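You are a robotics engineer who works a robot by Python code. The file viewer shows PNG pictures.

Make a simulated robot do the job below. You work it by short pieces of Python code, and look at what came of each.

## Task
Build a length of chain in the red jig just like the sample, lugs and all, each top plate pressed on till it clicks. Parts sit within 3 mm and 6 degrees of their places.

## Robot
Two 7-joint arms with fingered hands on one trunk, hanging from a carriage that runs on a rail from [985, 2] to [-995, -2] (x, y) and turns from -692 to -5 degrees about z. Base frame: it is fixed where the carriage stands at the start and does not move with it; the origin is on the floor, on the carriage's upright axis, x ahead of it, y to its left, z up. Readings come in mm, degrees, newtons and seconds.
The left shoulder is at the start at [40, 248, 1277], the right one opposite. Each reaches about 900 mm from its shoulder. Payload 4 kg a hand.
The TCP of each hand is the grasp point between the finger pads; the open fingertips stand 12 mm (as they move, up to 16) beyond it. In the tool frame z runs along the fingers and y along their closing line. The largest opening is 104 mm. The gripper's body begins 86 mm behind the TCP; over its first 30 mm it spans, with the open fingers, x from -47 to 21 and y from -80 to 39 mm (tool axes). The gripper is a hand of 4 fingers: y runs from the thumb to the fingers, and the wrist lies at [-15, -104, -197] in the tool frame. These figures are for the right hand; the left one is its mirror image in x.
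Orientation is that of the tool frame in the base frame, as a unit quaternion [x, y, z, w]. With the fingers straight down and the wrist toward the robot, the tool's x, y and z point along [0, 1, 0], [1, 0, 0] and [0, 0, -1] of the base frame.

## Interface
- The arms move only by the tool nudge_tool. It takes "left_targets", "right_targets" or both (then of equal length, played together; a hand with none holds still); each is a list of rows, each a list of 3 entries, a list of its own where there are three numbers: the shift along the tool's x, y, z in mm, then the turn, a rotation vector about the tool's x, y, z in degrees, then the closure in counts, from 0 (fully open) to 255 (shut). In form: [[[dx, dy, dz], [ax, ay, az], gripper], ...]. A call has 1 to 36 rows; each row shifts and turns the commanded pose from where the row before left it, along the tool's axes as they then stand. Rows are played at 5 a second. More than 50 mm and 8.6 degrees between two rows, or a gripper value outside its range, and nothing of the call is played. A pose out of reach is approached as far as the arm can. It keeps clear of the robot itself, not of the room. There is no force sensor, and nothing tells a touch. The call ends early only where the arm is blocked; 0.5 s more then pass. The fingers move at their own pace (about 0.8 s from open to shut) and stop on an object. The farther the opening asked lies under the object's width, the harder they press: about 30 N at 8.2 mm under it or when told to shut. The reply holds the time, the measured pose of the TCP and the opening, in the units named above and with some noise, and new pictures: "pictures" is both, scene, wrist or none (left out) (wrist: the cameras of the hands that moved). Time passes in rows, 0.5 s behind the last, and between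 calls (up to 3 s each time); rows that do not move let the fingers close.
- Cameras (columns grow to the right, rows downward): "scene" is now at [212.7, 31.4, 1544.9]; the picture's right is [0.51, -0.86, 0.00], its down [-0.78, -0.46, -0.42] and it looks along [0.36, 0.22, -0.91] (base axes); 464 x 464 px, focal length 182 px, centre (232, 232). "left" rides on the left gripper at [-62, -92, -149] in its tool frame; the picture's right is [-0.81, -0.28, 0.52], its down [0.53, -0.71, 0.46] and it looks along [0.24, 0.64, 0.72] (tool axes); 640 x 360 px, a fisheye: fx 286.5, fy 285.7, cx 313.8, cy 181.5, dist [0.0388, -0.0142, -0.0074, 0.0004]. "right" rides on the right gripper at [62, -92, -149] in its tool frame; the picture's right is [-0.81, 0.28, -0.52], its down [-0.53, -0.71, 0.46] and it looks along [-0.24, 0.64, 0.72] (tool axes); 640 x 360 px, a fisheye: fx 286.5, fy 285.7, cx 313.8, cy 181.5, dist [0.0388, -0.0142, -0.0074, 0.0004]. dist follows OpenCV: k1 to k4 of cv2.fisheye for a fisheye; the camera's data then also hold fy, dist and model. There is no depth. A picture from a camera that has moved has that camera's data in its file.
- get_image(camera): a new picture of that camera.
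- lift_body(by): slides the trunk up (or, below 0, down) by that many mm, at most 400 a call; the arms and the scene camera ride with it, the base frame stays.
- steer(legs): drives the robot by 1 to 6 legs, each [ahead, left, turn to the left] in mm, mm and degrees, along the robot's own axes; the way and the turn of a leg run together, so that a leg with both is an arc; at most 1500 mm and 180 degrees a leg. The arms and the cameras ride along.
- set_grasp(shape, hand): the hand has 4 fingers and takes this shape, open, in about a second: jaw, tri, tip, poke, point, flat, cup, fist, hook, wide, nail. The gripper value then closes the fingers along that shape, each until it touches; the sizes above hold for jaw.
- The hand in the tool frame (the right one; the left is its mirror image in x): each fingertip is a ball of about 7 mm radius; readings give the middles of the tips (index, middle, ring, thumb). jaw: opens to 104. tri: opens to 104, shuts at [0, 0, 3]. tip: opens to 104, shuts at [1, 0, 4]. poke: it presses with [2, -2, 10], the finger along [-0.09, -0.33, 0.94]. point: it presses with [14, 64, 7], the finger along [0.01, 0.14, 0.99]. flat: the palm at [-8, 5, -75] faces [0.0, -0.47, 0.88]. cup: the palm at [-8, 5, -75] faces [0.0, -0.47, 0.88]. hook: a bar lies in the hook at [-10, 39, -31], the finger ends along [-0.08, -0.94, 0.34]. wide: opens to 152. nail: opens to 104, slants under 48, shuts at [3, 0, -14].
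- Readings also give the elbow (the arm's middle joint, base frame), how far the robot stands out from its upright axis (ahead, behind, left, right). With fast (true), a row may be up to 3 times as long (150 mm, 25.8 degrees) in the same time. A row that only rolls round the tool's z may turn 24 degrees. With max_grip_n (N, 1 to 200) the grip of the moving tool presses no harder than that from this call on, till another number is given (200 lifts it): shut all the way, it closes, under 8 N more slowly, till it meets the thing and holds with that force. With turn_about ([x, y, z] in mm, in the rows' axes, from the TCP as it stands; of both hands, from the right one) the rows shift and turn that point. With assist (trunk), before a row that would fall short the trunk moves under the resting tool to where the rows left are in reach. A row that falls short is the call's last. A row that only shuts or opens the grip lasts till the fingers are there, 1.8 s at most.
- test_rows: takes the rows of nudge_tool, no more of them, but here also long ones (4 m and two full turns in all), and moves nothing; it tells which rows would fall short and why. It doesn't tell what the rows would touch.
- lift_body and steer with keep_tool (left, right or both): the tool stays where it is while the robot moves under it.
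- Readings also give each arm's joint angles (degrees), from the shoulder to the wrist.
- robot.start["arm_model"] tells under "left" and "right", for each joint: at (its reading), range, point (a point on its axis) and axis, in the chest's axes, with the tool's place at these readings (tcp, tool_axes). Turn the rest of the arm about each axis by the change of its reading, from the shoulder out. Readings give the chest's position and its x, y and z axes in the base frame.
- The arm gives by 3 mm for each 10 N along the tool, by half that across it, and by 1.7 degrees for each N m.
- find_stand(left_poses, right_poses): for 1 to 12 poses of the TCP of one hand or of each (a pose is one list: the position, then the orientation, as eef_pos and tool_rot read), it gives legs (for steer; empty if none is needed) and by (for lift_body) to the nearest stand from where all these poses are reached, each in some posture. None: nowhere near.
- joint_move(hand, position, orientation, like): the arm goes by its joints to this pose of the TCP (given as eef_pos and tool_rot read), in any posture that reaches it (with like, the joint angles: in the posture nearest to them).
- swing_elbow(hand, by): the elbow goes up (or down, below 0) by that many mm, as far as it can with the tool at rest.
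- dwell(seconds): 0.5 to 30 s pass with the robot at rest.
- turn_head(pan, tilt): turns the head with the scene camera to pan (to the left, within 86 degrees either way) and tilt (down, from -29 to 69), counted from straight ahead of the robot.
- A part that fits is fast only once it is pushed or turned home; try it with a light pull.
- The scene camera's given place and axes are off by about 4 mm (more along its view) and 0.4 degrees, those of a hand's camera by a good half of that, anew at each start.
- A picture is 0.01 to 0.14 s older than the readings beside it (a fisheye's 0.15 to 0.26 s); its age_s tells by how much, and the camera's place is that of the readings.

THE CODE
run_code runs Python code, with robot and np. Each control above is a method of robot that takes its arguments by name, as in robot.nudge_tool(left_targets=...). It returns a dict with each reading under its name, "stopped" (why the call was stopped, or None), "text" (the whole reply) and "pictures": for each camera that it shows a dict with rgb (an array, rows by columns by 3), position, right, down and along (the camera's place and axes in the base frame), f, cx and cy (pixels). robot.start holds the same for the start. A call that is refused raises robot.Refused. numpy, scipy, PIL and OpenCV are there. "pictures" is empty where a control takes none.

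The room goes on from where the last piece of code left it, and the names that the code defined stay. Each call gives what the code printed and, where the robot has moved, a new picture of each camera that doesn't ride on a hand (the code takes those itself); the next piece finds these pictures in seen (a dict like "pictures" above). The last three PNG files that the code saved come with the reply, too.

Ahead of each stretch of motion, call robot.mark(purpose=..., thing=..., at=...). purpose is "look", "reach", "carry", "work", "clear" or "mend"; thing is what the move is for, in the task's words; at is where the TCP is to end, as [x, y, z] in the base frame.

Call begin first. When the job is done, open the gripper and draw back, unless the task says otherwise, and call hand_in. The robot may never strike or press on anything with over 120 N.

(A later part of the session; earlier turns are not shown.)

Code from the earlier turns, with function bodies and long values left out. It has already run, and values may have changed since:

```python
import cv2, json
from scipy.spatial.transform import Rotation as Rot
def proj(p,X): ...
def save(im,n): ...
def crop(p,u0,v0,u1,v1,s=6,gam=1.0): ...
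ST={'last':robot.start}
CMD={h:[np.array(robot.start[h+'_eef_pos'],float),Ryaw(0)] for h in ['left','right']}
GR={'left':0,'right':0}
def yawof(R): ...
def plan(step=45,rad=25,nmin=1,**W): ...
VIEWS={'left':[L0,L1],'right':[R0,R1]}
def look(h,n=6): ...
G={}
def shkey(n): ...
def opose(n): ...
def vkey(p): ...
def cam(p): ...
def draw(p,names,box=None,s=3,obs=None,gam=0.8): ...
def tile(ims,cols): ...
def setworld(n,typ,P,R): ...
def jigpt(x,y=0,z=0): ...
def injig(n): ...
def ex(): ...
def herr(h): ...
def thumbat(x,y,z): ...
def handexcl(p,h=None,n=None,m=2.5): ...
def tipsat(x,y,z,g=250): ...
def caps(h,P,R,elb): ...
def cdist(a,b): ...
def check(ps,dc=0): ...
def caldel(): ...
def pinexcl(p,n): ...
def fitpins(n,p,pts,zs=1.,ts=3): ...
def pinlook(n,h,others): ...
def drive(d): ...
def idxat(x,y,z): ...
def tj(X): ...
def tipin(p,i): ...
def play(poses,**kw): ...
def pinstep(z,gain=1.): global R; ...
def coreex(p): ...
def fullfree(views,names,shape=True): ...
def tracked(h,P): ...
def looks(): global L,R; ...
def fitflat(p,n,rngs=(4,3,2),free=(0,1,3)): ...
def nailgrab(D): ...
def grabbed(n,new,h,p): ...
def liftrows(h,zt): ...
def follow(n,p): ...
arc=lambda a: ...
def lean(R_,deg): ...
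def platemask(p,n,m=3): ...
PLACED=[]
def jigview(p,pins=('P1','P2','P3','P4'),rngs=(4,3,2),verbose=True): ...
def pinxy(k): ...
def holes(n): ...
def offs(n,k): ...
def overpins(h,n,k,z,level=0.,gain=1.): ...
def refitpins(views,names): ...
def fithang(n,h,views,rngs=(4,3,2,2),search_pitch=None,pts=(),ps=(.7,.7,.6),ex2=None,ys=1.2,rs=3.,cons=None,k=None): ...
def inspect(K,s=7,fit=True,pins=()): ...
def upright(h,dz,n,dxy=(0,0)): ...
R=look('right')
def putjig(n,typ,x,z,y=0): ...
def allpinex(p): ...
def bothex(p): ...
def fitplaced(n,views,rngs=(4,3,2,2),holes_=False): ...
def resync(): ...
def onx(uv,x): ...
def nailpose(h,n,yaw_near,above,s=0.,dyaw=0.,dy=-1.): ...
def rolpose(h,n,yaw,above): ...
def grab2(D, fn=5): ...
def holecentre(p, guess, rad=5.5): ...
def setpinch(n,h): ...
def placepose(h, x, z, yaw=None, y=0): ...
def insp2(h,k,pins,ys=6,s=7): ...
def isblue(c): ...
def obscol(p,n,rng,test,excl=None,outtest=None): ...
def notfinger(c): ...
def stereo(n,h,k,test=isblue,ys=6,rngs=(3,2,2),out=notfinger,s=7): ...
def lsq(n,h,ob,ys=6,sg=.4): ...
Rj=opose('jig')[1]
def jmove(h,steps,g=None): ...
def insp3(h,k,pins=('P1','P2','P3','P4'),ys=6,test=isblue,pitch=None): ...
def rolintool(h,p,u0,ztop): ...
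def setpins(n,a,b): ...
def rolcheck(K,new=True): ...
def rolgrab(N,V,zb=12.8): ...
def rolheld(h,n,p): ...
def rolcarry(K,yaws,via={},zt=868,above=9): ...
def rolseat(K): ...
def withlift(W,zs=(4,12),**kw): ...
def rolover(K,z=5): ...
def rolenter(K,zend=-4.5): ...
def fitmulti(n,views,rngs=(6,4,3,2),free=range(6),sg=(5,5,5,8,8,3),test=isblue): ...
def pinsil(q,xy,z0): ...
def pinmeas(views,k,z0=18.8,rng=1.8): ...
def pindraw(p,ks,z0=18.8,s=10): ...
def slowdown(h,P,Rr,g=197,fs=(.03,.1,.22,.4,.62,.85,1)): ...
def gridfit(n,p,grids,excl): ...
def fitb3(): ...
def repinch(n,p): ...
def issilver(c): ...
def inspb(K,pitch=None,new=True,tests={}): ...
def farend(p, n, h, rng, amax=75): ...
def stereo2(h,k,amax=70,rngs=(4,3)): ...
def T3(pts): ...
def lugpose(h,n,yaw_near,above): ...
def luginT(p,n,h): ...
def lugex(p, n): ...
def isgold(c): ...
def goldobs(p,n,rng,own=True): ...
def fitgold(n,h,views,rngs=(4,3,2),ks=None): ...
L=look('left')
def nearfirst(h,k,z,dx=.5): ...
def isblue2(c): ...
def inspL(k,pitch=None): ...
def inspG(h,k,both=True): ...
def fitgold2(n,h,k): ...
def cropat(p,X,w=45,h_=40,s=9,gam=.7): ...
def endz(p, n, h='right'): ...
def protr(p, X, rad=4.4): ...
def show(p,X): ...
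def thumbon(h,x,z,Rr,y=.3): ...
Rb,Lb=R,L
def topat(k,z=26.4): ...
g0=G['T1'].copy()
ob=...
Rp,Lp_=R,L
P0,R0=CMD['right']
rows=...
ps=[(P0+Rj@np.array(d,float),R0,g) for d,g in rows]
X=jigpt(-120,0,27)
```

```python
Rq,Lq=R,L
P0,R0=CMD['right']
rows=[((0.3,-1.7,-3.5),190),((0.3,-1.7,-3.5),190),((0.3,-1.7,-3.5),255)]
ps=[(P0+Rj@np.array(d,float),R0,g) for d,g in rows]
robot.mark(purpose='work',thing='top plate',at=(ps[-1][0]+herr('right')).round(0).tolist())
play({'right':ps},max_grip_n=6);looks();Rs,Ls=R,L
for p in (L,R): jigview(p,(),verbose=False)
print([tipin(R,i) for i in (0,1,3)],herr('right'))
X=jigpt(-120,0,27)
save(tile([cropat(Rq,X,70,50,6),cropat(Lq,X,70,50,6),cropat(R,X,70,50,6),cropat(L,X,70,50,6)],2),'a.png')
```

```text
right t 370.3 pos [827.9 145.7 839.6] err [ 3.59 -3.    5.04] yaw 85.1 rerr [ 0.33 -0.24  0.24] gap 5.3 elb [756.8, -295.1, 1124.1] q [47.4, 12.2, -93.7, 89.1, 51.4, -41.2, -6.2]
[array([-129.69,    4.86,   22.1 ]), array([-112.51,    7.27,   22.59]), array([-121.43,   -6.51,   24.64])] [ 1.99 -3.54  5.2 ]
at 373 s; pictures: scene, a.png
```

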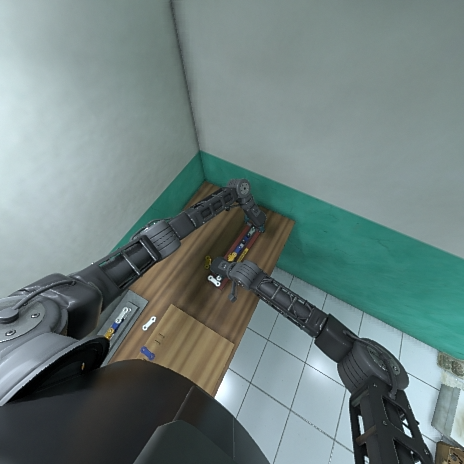

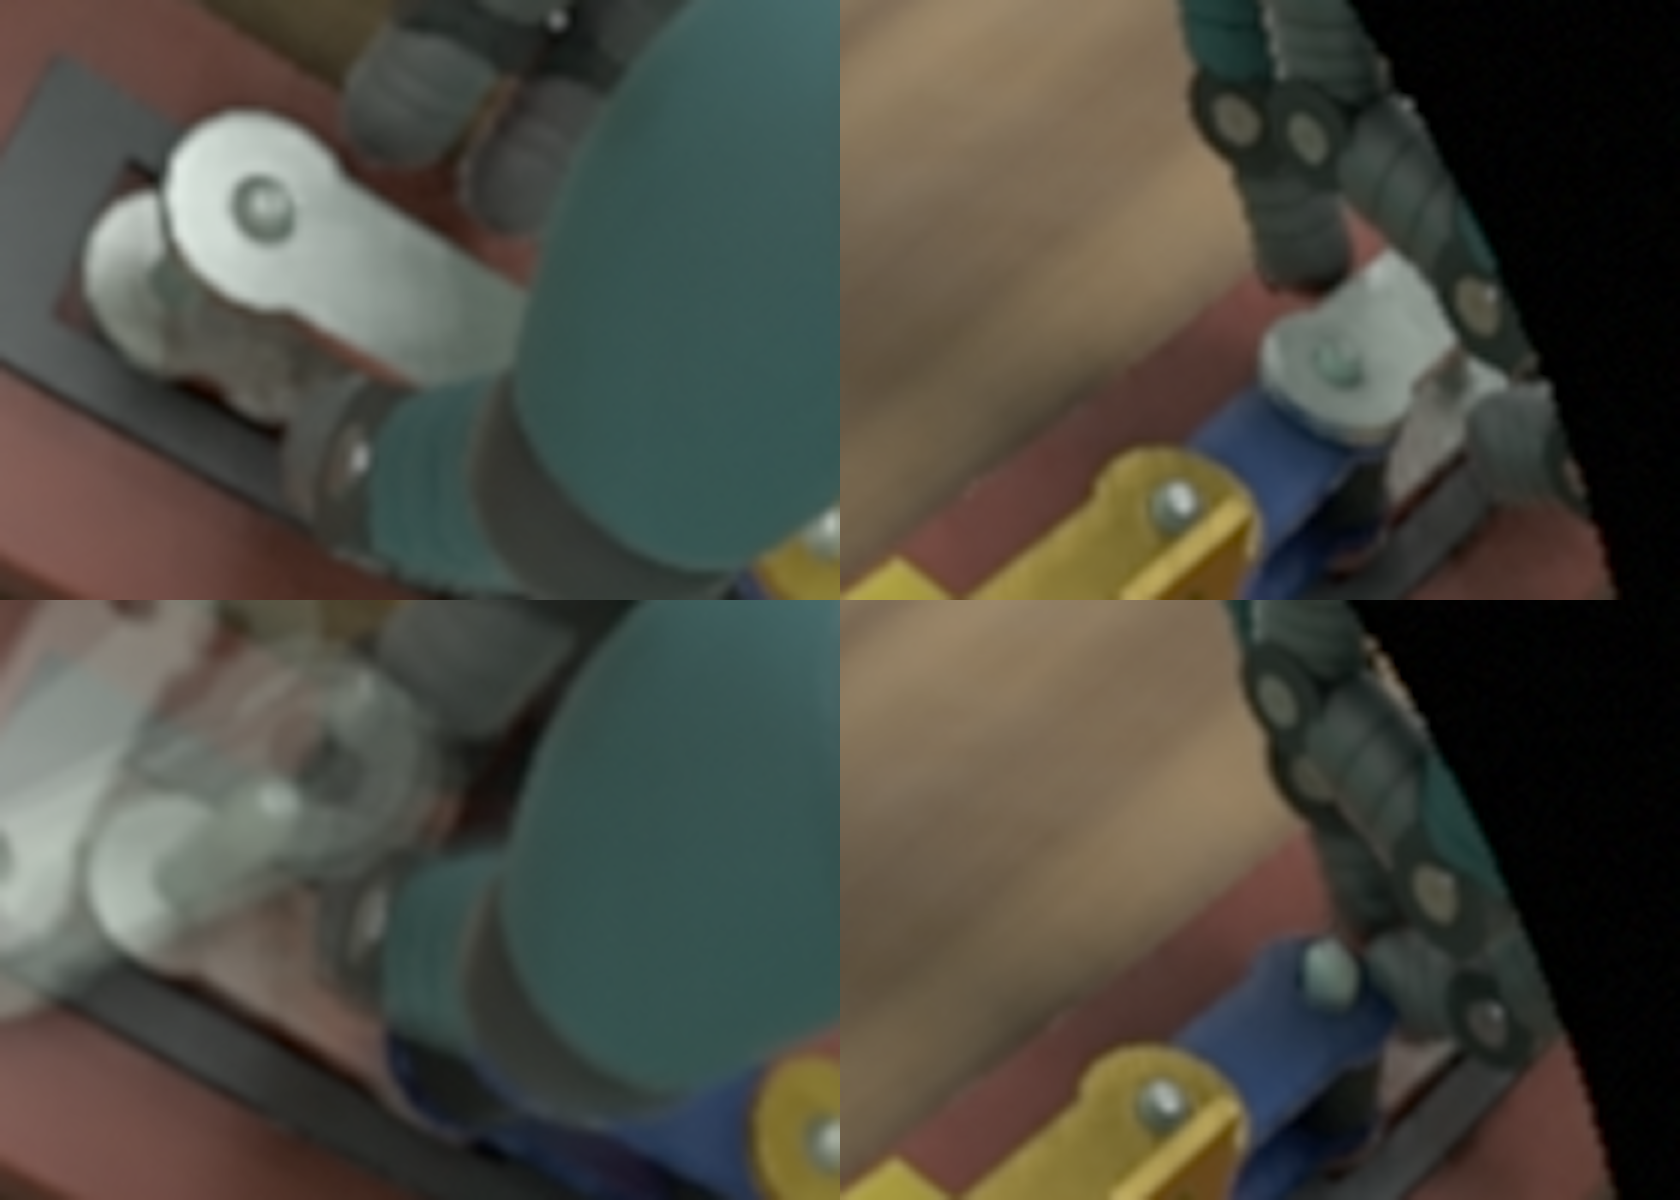

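```python
L=look('left');R=look('right')
for p in (L,R): jigview(p,(),verbose=True)
save(tile([crop(R,0,60,400,360,4,.8)],1),'a.png')
save(tile([crop(L,400,30,640,200,6,.8)],1),'b.png')
print(R['rd']['right_fingertips'])
```

```text
v_left114 [-1.47 -0.31  0.89 -0.02  0.05 -0.02] sd [0.46 0.43 0.8 ] {'jig': (67, 0.07)}
v_right120 [-1.43  0.8  -0.94  0.01  0.05  0.02] sd [0.77 0.47 0.81] {'jig': (39, 0.08)}
[[8.0, 4.1, 3.9], [-9.2, 6.4, 3.5], [-25.3, -6.0, -62.2], [-0.2, -7.3, 1.3]]
at 373 s; pictures: a.png, b.png
```

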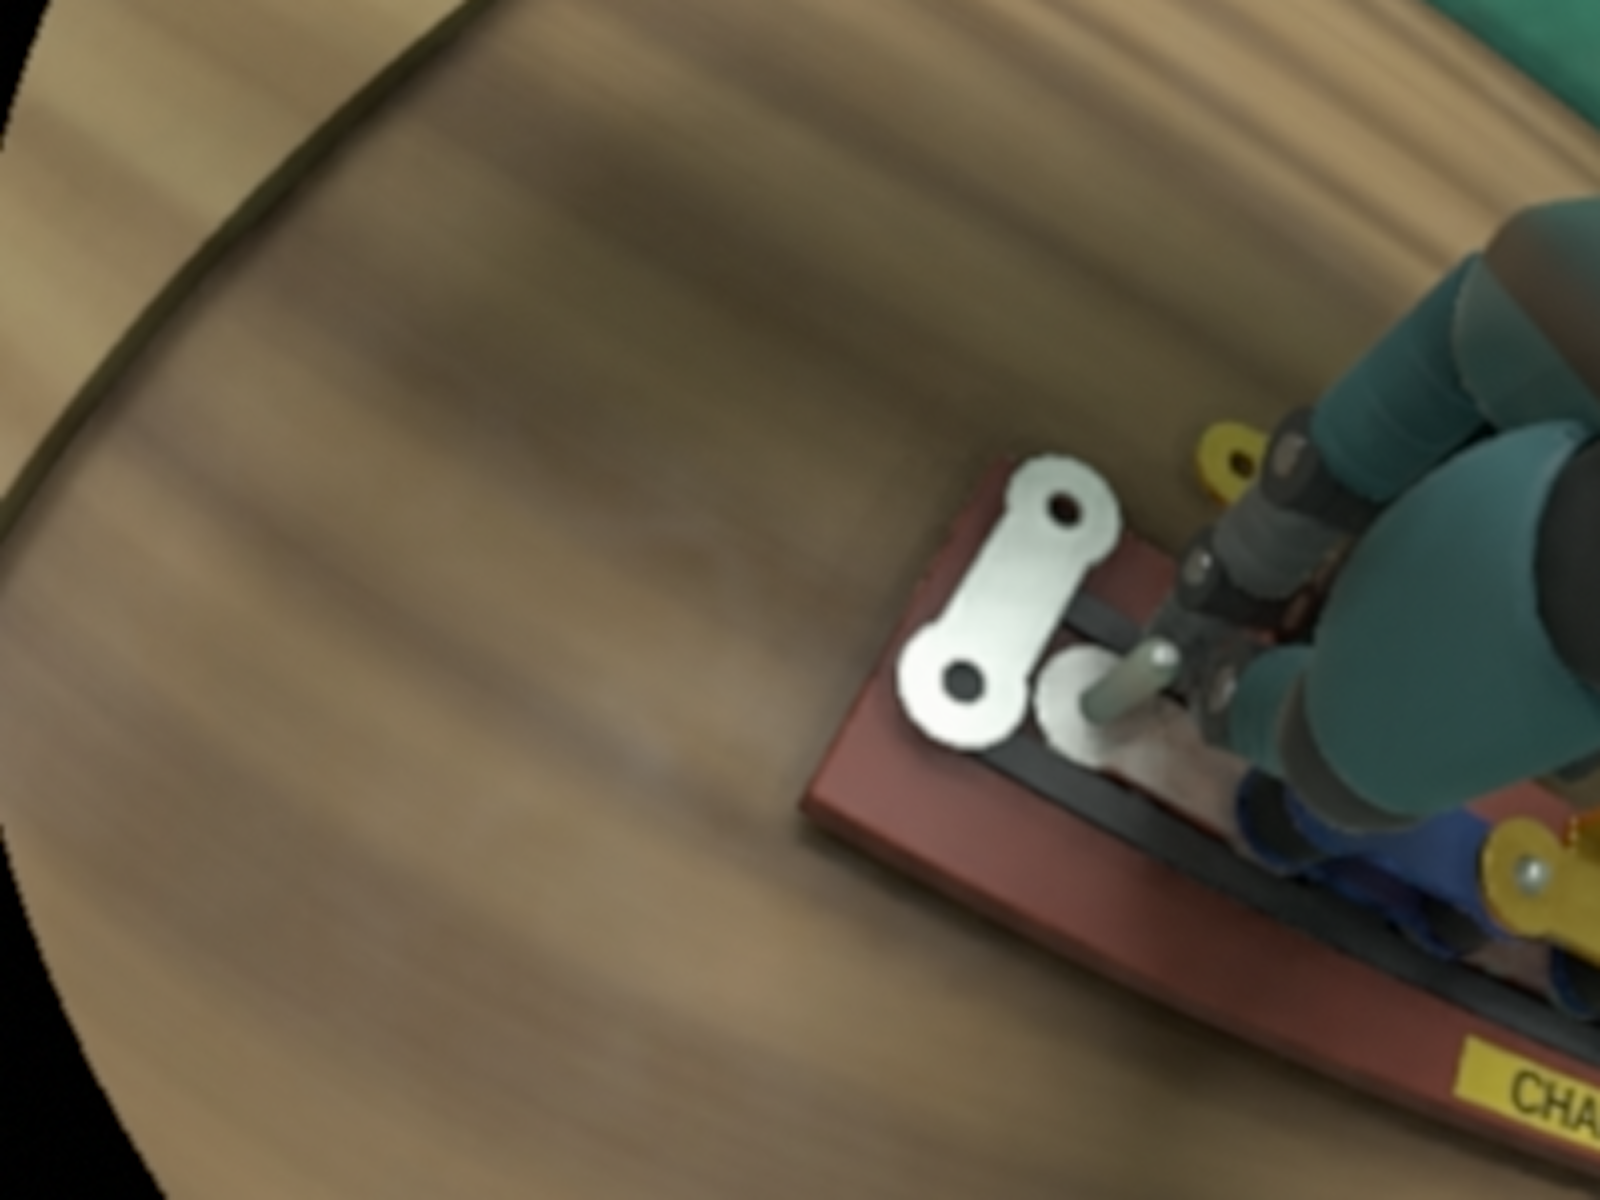

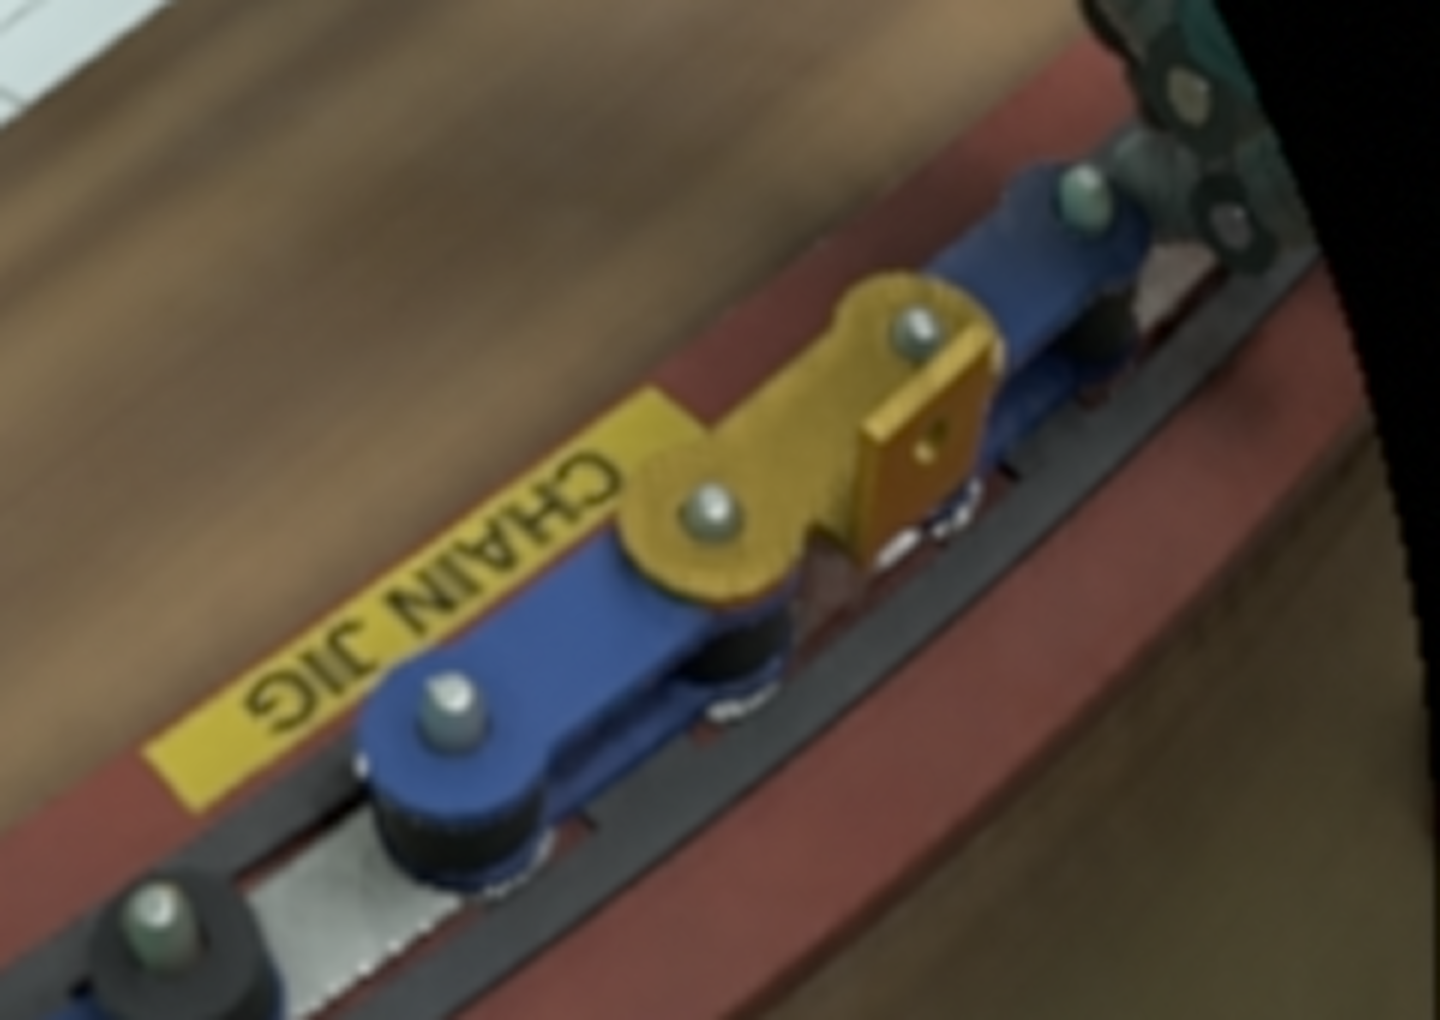

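```python
def rect(p,x0,x1,y0,y1,z,s=14):
    q=cam(p);xs=np.arange(x0,x1,1/s);ys=np.arange(y1,y0,-1/s);X,Y=np.meshgrid(xs,ys)
    W=jigpt(0,0,0)+np.stack([X,Y,np.full_like(X,z)],-1)@Rj.T;uv=proj(q,W).astype(np.float32)
    im=cv2.remap(p['rgb'].astype(np.float32),uv[...,0],uv[...,1],cv2.INTER_CUBIC);return np.clip(255*(np.clip(im,0,255)/255)**.75,0,255).astype(np.uint8).copy()
c=proj(cam(Lb),jigpt(-85,0,26)).round().astype(int);print(c)
ims=[crop(p,c[0]-36,c[1]-28,c[0]+36,c[1]+28,12,.7) for p in (Lb,Lp_,Lq,L)]
save(tile(ims,2),'a.png')
for p in (Lb,Lp_,Lq,L): print(p['id'],p['position'],G[vkey(p)])
save(tile([rect(p,-155,-125,-15,15,26.4,18) for p in (Rb,Rp,Rq)],3),'b.png')
```

```text
[573  70]
110 [1032.8  215.7 1006.7] [-0.81 -0.48  0.35 -0.01  0.06  0.07]
111 [1032.7  215.9 1006.8] [-0.3  -0.98  0.26 -0.02  0.04  0.05]
112 [1031.5  217.1 1006.5] [ 0.28 -1.62  0.52 -0.04 -0.    0.01]
114 [1031.9  215.9 1005.2] [-1.47 -0.31  0.89 -0.02  0.05 -0.02]
at 373 s; pictures: a.png, b.png
```

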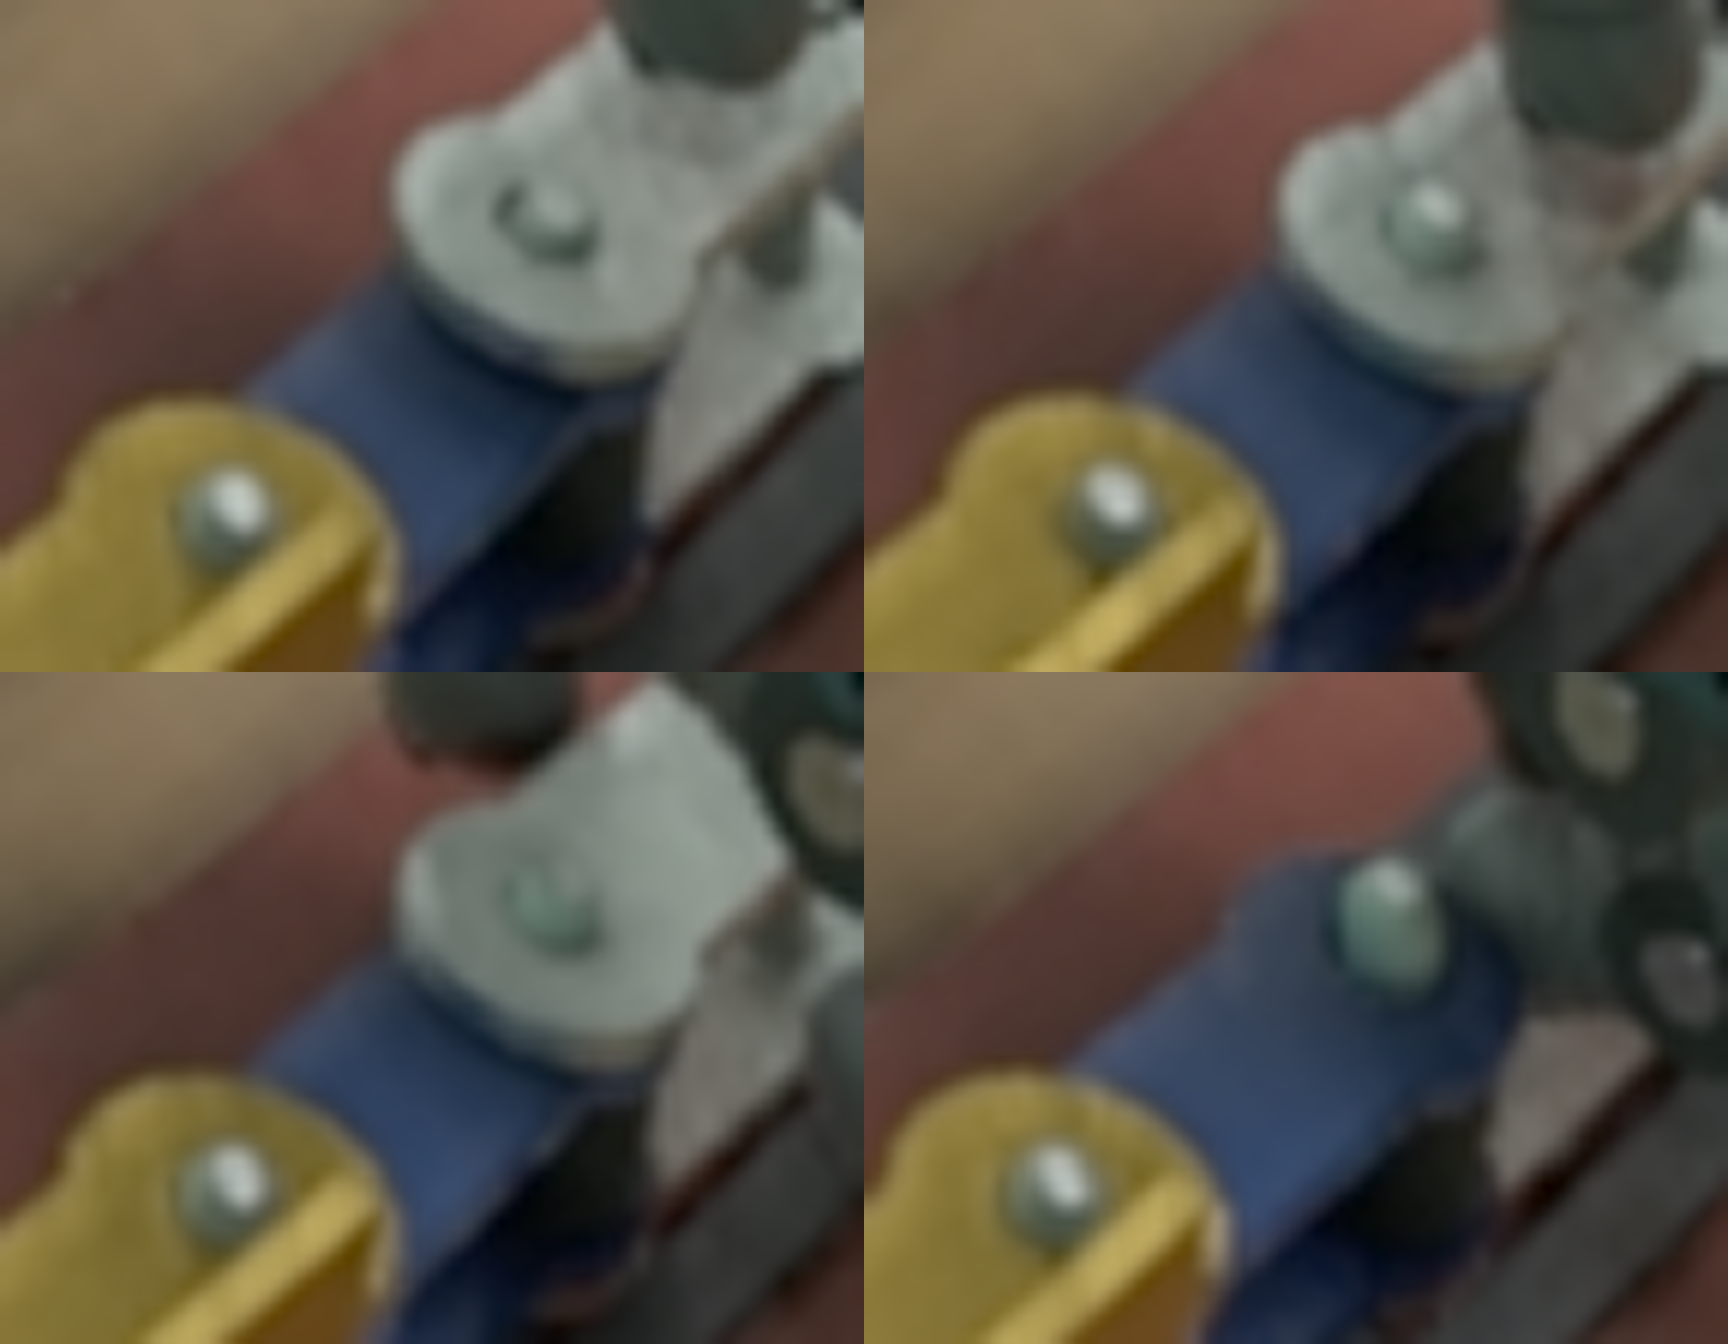

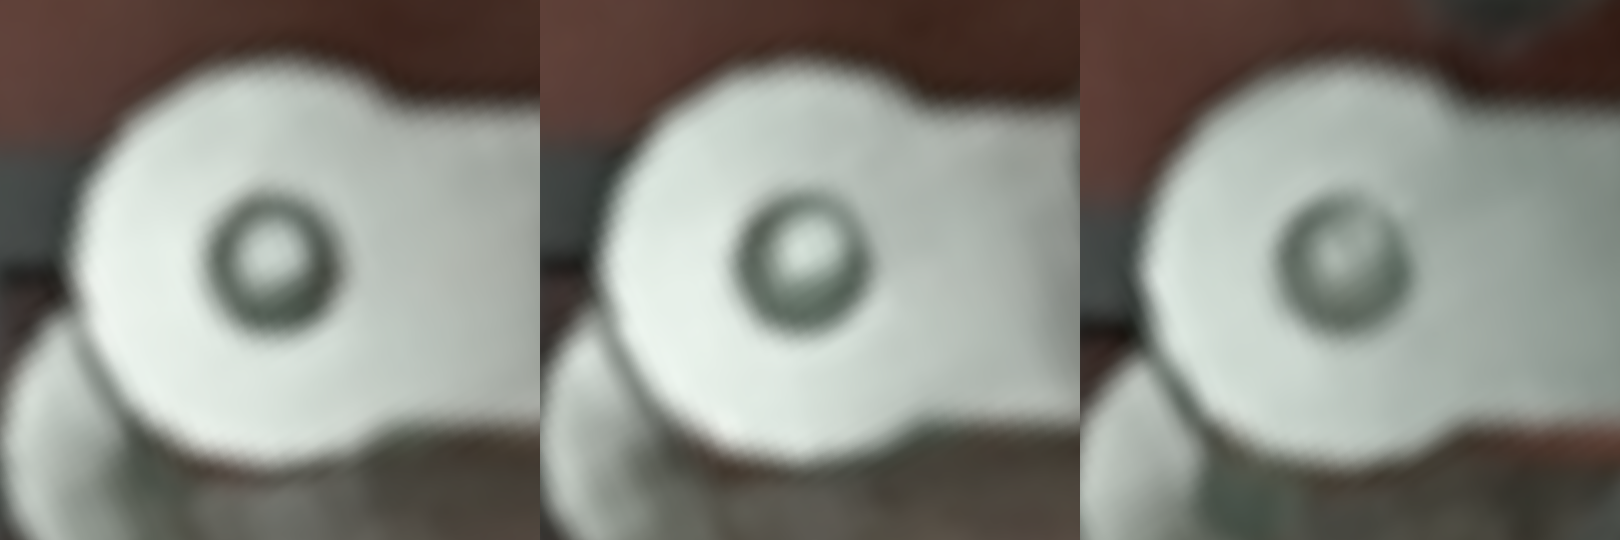

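```python
for i in range(103,111):
    pl=VIEWS['left'][i];pr=VIEWS['right'][i+6];print(i,pl['rd']['t'],pr['rd']['t'],tj(pr['cmd'][0]).round(1),tj(pr['meas'][0]).round(1),pr['rd']['right_finger_gap'],pr['rd']['right_fingertips'][3])
c=proj(cam(Lb),jigpt(-40,0,22)).round().astype(int)
ims=[]
for i in range(104,110):
    im=crop(VIEWS['left'][i],c[0]-52,c[1]-42,c[0]+52,c[1]+42,6,.7).copy();cv2.putText(im,str(i),(5,20),0,.7,(255,255,0),2);ims.append(im)
save(tile(ims,3),'a.png')
ims=[]
for i in range(110,116):
    im=cropat(VIEWS['right'][i],jigpt(-50,0,20),62,50,5).copy();cv2.putText(im,str(i),(5,20),0,.7,(255,255,0),2);ims.append(im)
save(tile(ims,3),'b.png')
```

```text
103 348.8 348.8 [-45.2  22.6  47.1] [-41.6  20.1  50.2] 0.0 [-1.2, -8.3, 2.9]
104 350.6 350.6 [-45.1  20.6  38.6] [-40.   18.4  41.9] 0.0 [-1.2, -8.3, 2.9]
105 353.4 353.4 [-45.1  20.6  26.1] [-39.7  18.3  38.9] 16.9 [0.7, -18.1, 3.2]
106 354.8 354.8 [-45.1  20.6  20.6] [-40.   17.7  38.6] 17.6 [-0.2, -17.7, 2.9]
107 358.2 358.2 [-45.1  20.6  40.4] [-39.9  17.3  41.8] 0.1 [0.2, -4.5, 2.3]
108 359.8 359.8 [-45.1  20.6  42.8] [-40.2  16.4  45.2] 0.1 [0.2, -4.5, 2.3]
109 362.5 362.5 [-45.1  20.6  68.6] [-41.5  17.5  72.5] 24.6 [-0.4, -20.2, 3.4]
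110 364.5 364.5 [-124.2   22.    41.4] [-120.    19.2   44.5] 14.5 [-0.2, -16.5, 3.3]
at 373 s; pictures: a.png, b.png
```

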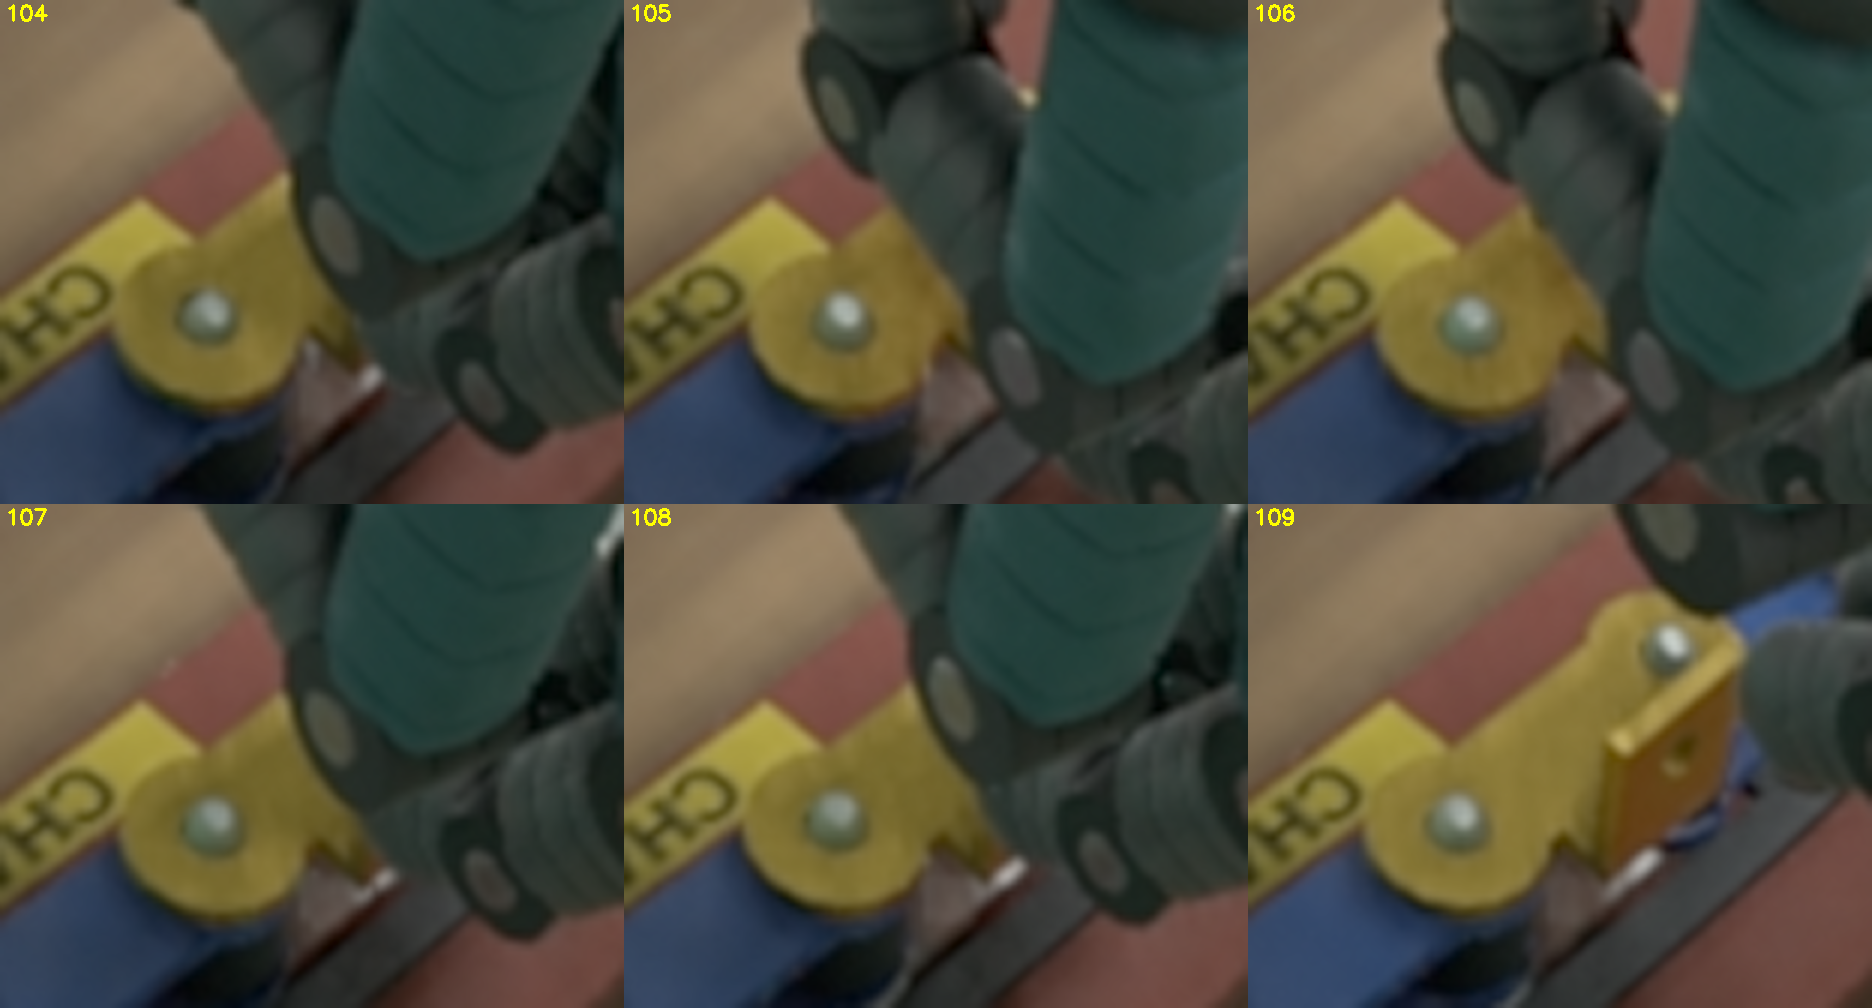

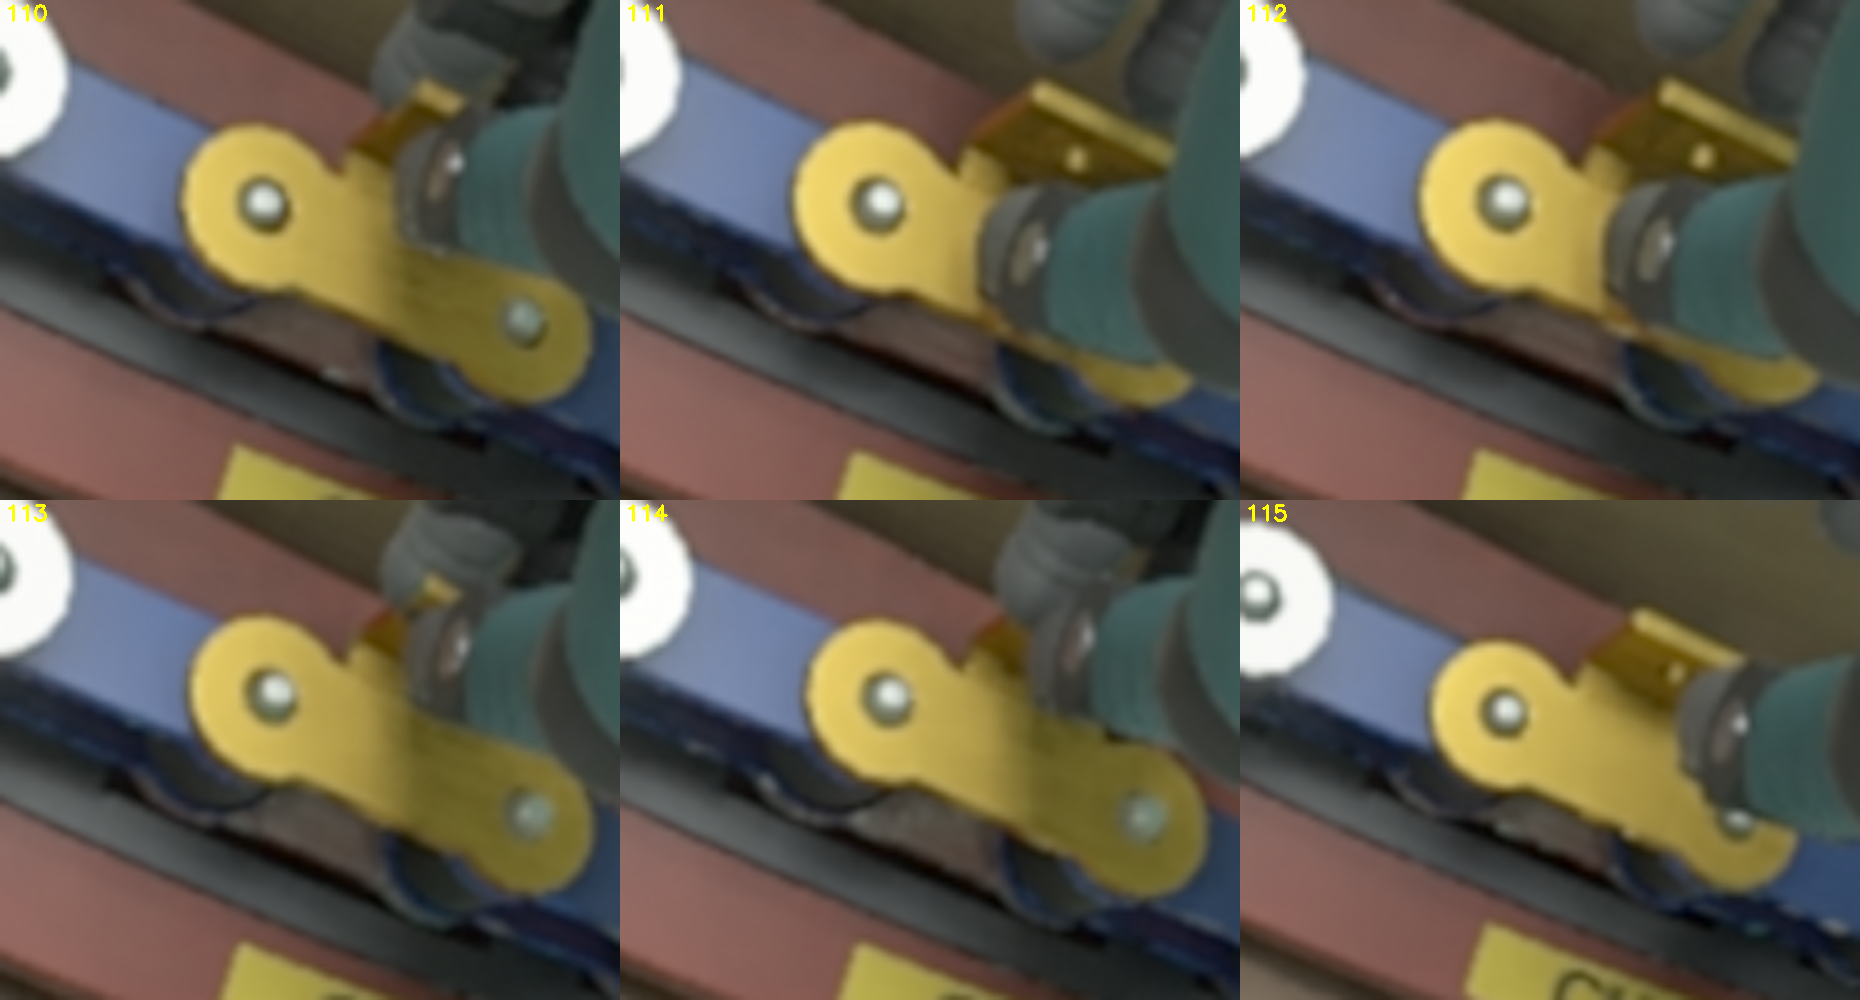

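```python
print(G['jig'],G[shkey('jig')])
im=rect(R,-195,-115,-45,55,5,12)
for x in range(-190,-115,10):
    for y in range(-40,55,10):
        cv2.drawMarker(im,(int((x+195)*12),int((55-y)*12)),(0,255,255),cv2.MARKER_CROSS,7,1)
    cv2.putText(im,str(x),(int((x+195)*12),14),0,.5,(255,255,0),1)
for y in range(-40,55,10): cv2.putText(im,str(y),(0,int((55-y)*12)),0,.5,(255,255,0),1)
save(im,'a.png')
```

```text
[948.22 132.4  814.24  -5.17   0.     0.  ] [  1.    31.6   11.61   2.22 165.07  19.06 -45.41  45.15 -34.5  -21.5 ]
at 373 s; pictures: a.png
```

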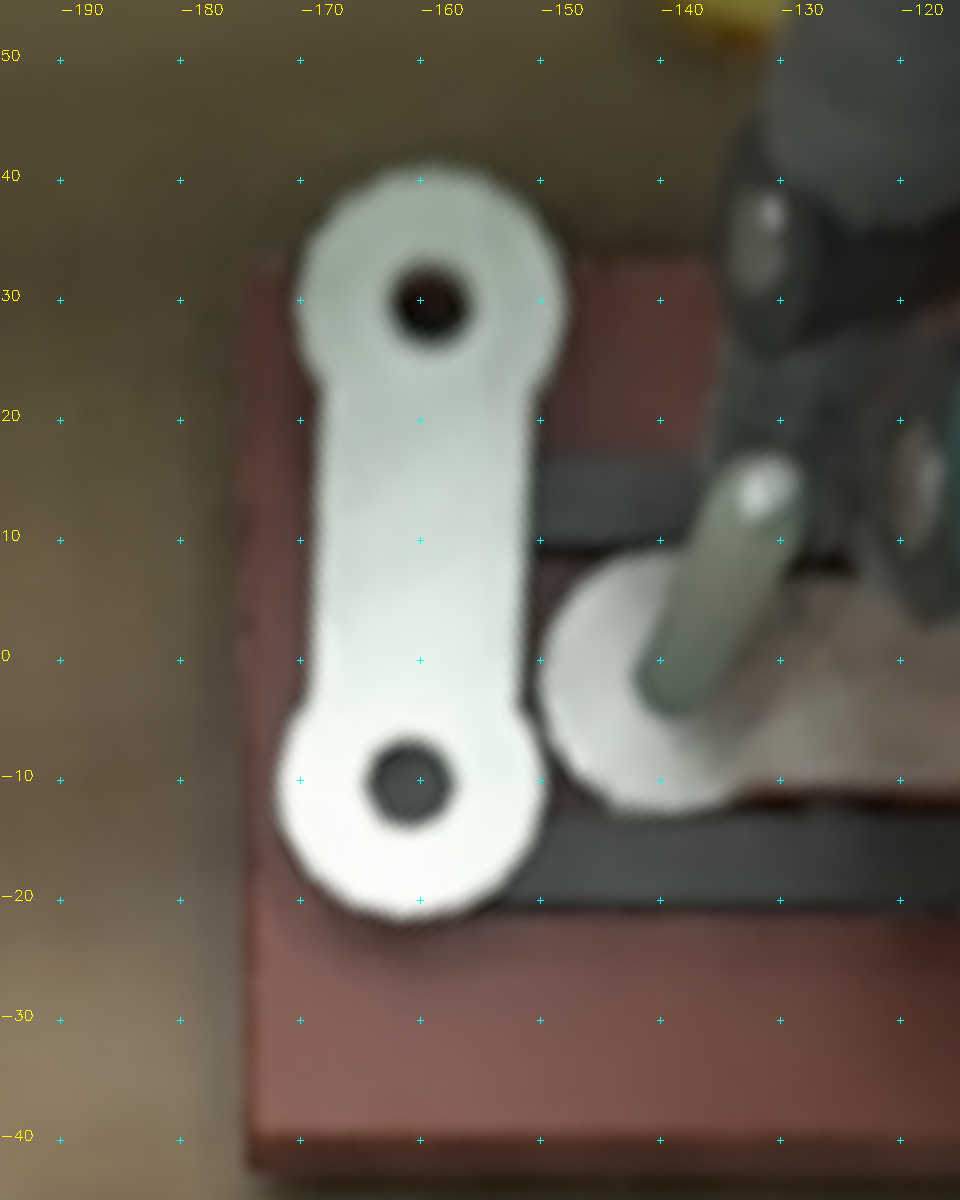

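```python
PLACED.remove('T1')
setworld('t1b','top',jigpt(-160,9.5,2.3),Rj@Rot.from_euler('z',87.5,degrees=True).as_matrix())
ob=fitplaced('t1b',[R],holes_=True);print([tj(x) for x in holes('t1b')],tj(opose('t1b')[0]),G['t1b'])
save(draw(R,['t1b'],None,8,ob),'a.png')
```

```text
t1b jig (array([-160.59,    7.1 ,    7.65]), np.float64(87.3160318871889), array([2.61, 0.62])) sd [0.34 0.97 1.7  0.29 0.96 2.24] [(90, 0.14)]
[array([-161.53,  -12.86,    8.57]), array([-159.66,   27.06,    6.74])] [-160.59    7.1     7.65] [788.92 153.93 821.35  82.15   2.61   0.62]
at 373 s; pictures: a.png
```

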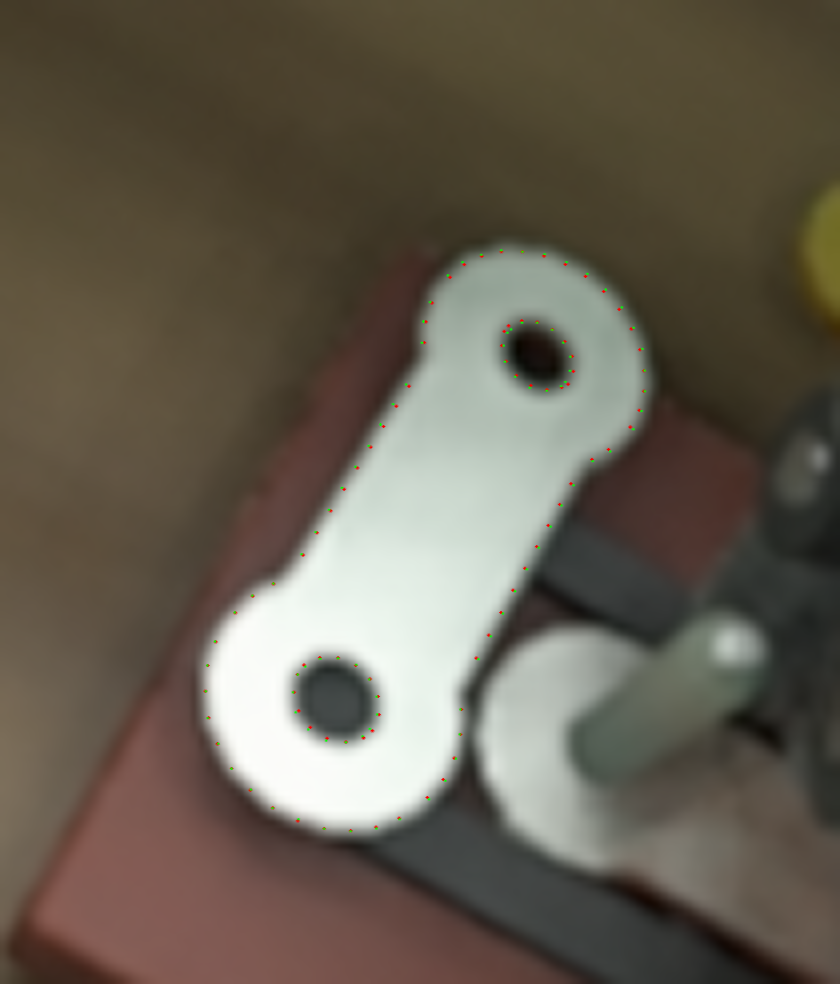

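```python
def onrim(p,n,rngs=(3,2)):
    G[n][2]=jigpt(0,0,2.3)[2]-G['zs'][3];G[n][4:6]=0;return fitflat(p,n,rngs)
G['t1b'][:2]=jigpt(-160,10)[:2];onrim(R,'t1b',(4,3,2));print(tj(opose('t1b')[0]))
P,Rr=nailpose('right','t1b',0,58,dyaw=20);P=P-[3.3,-4,3.8];print(P,yawof(Rr))
P0,R0=CMD['right']
lift=[(P0,R0,212),(P0+[0,0,6],R0,208),(P0+[0,0,16],R0,205)]
C0=list(CMD['right']);CMD['right']=[lift[-1][0],R0];g0=GR['right'];GR['right']=205
ps=plan(step=30,rad=10,right=[(P0+[0,0,28],R0,205),(P,Rr,190)]);CMD['right']=C0;GR['right']=g0
ps={'right':lift+ps['right']};check(ps);print([tj(p[0]+herr('right')).round(0).tolist()+[round(yawof(p[1]))] for p in ps['right']])
```

```text
t1b [789.93 157.   816.    82.42   0.     0.  ] 90 0.29
[-159.85   10.24    2.3 ]
[788.42 161.99 862.5 ] 12.421532897080965
left q [ 45.  12. -36.  44.  70. -78. -89.] elb [775.0, 298.0, 1136.0] max elbow y 298.0 ikerr 0.0
right q [ 20.   2. -82.  97. -15. -86.  70.] elb [642.0, -224.0, 1040.0] max elbow y -224.0 ikerr 0.0
rows 14 clear [130. 126. 120. 113. 115. 117. 118. 119. 119. 119. 117. 114. 106. 102.]
every row is in reach
[[-123.0, 3.0, 24.0, 85], [-123.0, 3.0, 30.0, 85], [-123.0, 3.0, 40.0, 85], [-124.0, 3.0, 52.0, 83], [-128.0, 4.0, 52.0, 75], [-132.0, 5.0, 52.0, 68], [-136.0, 6.0, 52.0, 60], [-140.0, 7.0, 52.0, 52], [-144.0, 8.0, 52.0, 45], [-148.0, 9.0, 52.0, 37], [-151.0, 10.0, 52.0, 30], [-155.0, 11.0, 52.0, 22], [-159.0, 12.0, 52.0, 16], [-160.0, 13.0, 52.0, 12]]
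at 373 s; pictures: scene
```

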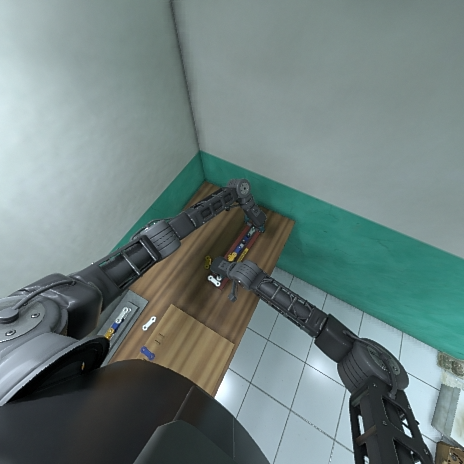

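```python
pp={'right':ps['right']+[(P-[0,0,30],Rr,197),(P-[0,0,60],Rr,197)]};check(pp)
print([j['range'] for j in robot.start['arm_model']['right']['joints']] if 'joints' in robot.start['arm_model']['right'] else robot.start['arm_model']['right'])
```

```text
left q [ 45.  12. -36.  44.  70. -78. -89.] elb [775.0, 298.0, 1136.0] max elbow y 298.0 ikerr 0.0
right q [ 18.   1. -83.  88. -17. -77.  75.] elb [634.0, -222.0, 1037.0] max elbow y -222.0 ikerr 0.0
rows 16 clear [130. 126. 120. 113. 115. 117. 118. 119. 119. 119. 117. 114. 106. 102. 120. 136.]
every row is in reach
{'at': [19.67, -7.78, -27.56, 127.91, -16.13, -114.85, 17.85], 'range': [[-66.0, 170.0], [-23.0, 147.0], [-147.0, 147.0], [2.0, 144.0], [-164.0, 164.0], [-115.0, 115.0], [-172.0, 172.0]], 'point': [[40.0, -176.5, 0.0], [40.0, -248.3, 0.0], [72.5, -235.1, -90.8], [173.2, -190.2, -291.7], [245.9, -147.0, -211.4], [350.3, -80.4, -7.0], [383.4, -80.4, -50.9]], 'axis': [[0.0, -1.0, 0.0], [-0.9417, 0.0, -0.3366], [0.3335, 0.1354, -0.933], [0.4761, -0.8783, 0.0428], [0.437, 0.2786, 0.8552], [0.2454, -0.9517, 0.1846], [0.6015, 0.0001, -0.7989]], 'slides': [False, False, False, False, False, False, False], 'tcp': [454.7, -65.4, -204.3], 'tool_axes': [[-0.0005, 1.0, -0.0002], [1.0, 0.0005, -0.0004], [-0.0004, -0.0002, -1.0]]}
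at 373 s; pictures: scene
```

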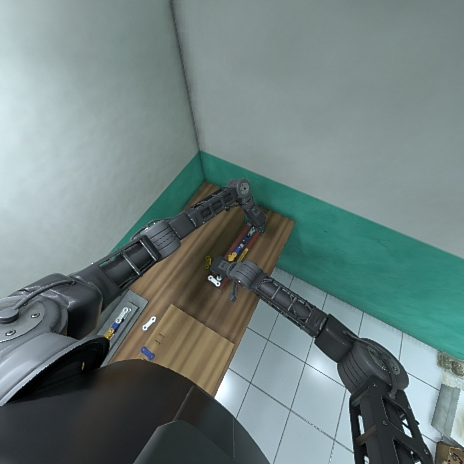

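```python
Rf=R
robot.mark(purpose='mend',thing='top plate',at=(P+herr('right')).round(0).tolist())
play(ps,max_grip_n=20);ST['last']=robot.set_grasp(shape='nail',hand='right');GR['right']=0
L=look('left');R=look('right')
for p in (L,R): jigview(p,('P1',) if p is R else (),verbose=True)
ob=fitplaced('t1b',[Rf,R],holes_=True);print([tj(x) for x in holes('t1b')],herr('right'))
save(tile([draw(Rf,['t1b'],None,7,ob),draw(R,['t1b'],None,9,ob)],2),'a.png');save(crop(R,0,0,640,360,2),'b.png')
```

```text
right t 377.2 pos [791.7 156.8 866.3] err [ 3.28 -5.19  3.8 ] yaw 12.6 rerr [ 0.59 -0.18  0.17] gap 27.6 elb [643.4, -231.3, 1042.1] q [20.6, 1.6, -82.7, 97.3, -14.1, -84.6, 70.2]
v_left115 [-0.49 -1.89  1.14 -0.05  0.02 -0.  ] sd [0.47 0.44 0.8 ] {'jig': (68, 0.07)}
v_right121 [-0.2   0.94 -0.41  0.03  0.01  0.02] sd [0.73 0.5  1.04] {'P1': (28, 0.11)}
t1b jig (array([-159.57,   11.78,   -0.5 ]), np.float64(88.02982665206997), array([-1.51, -1.94])) sd [0.14 0.2  0.36 0.32 0.61 2.29] [(90, 0.4), (60, 0.91)]
[array([-160.26,   -8.2 ,   -1.03]), array([-158.89,   31.77,    0.02])] [ 2.3  -3.93  3.44]
at 380 s; pictures: scene, a.png, b.png
```

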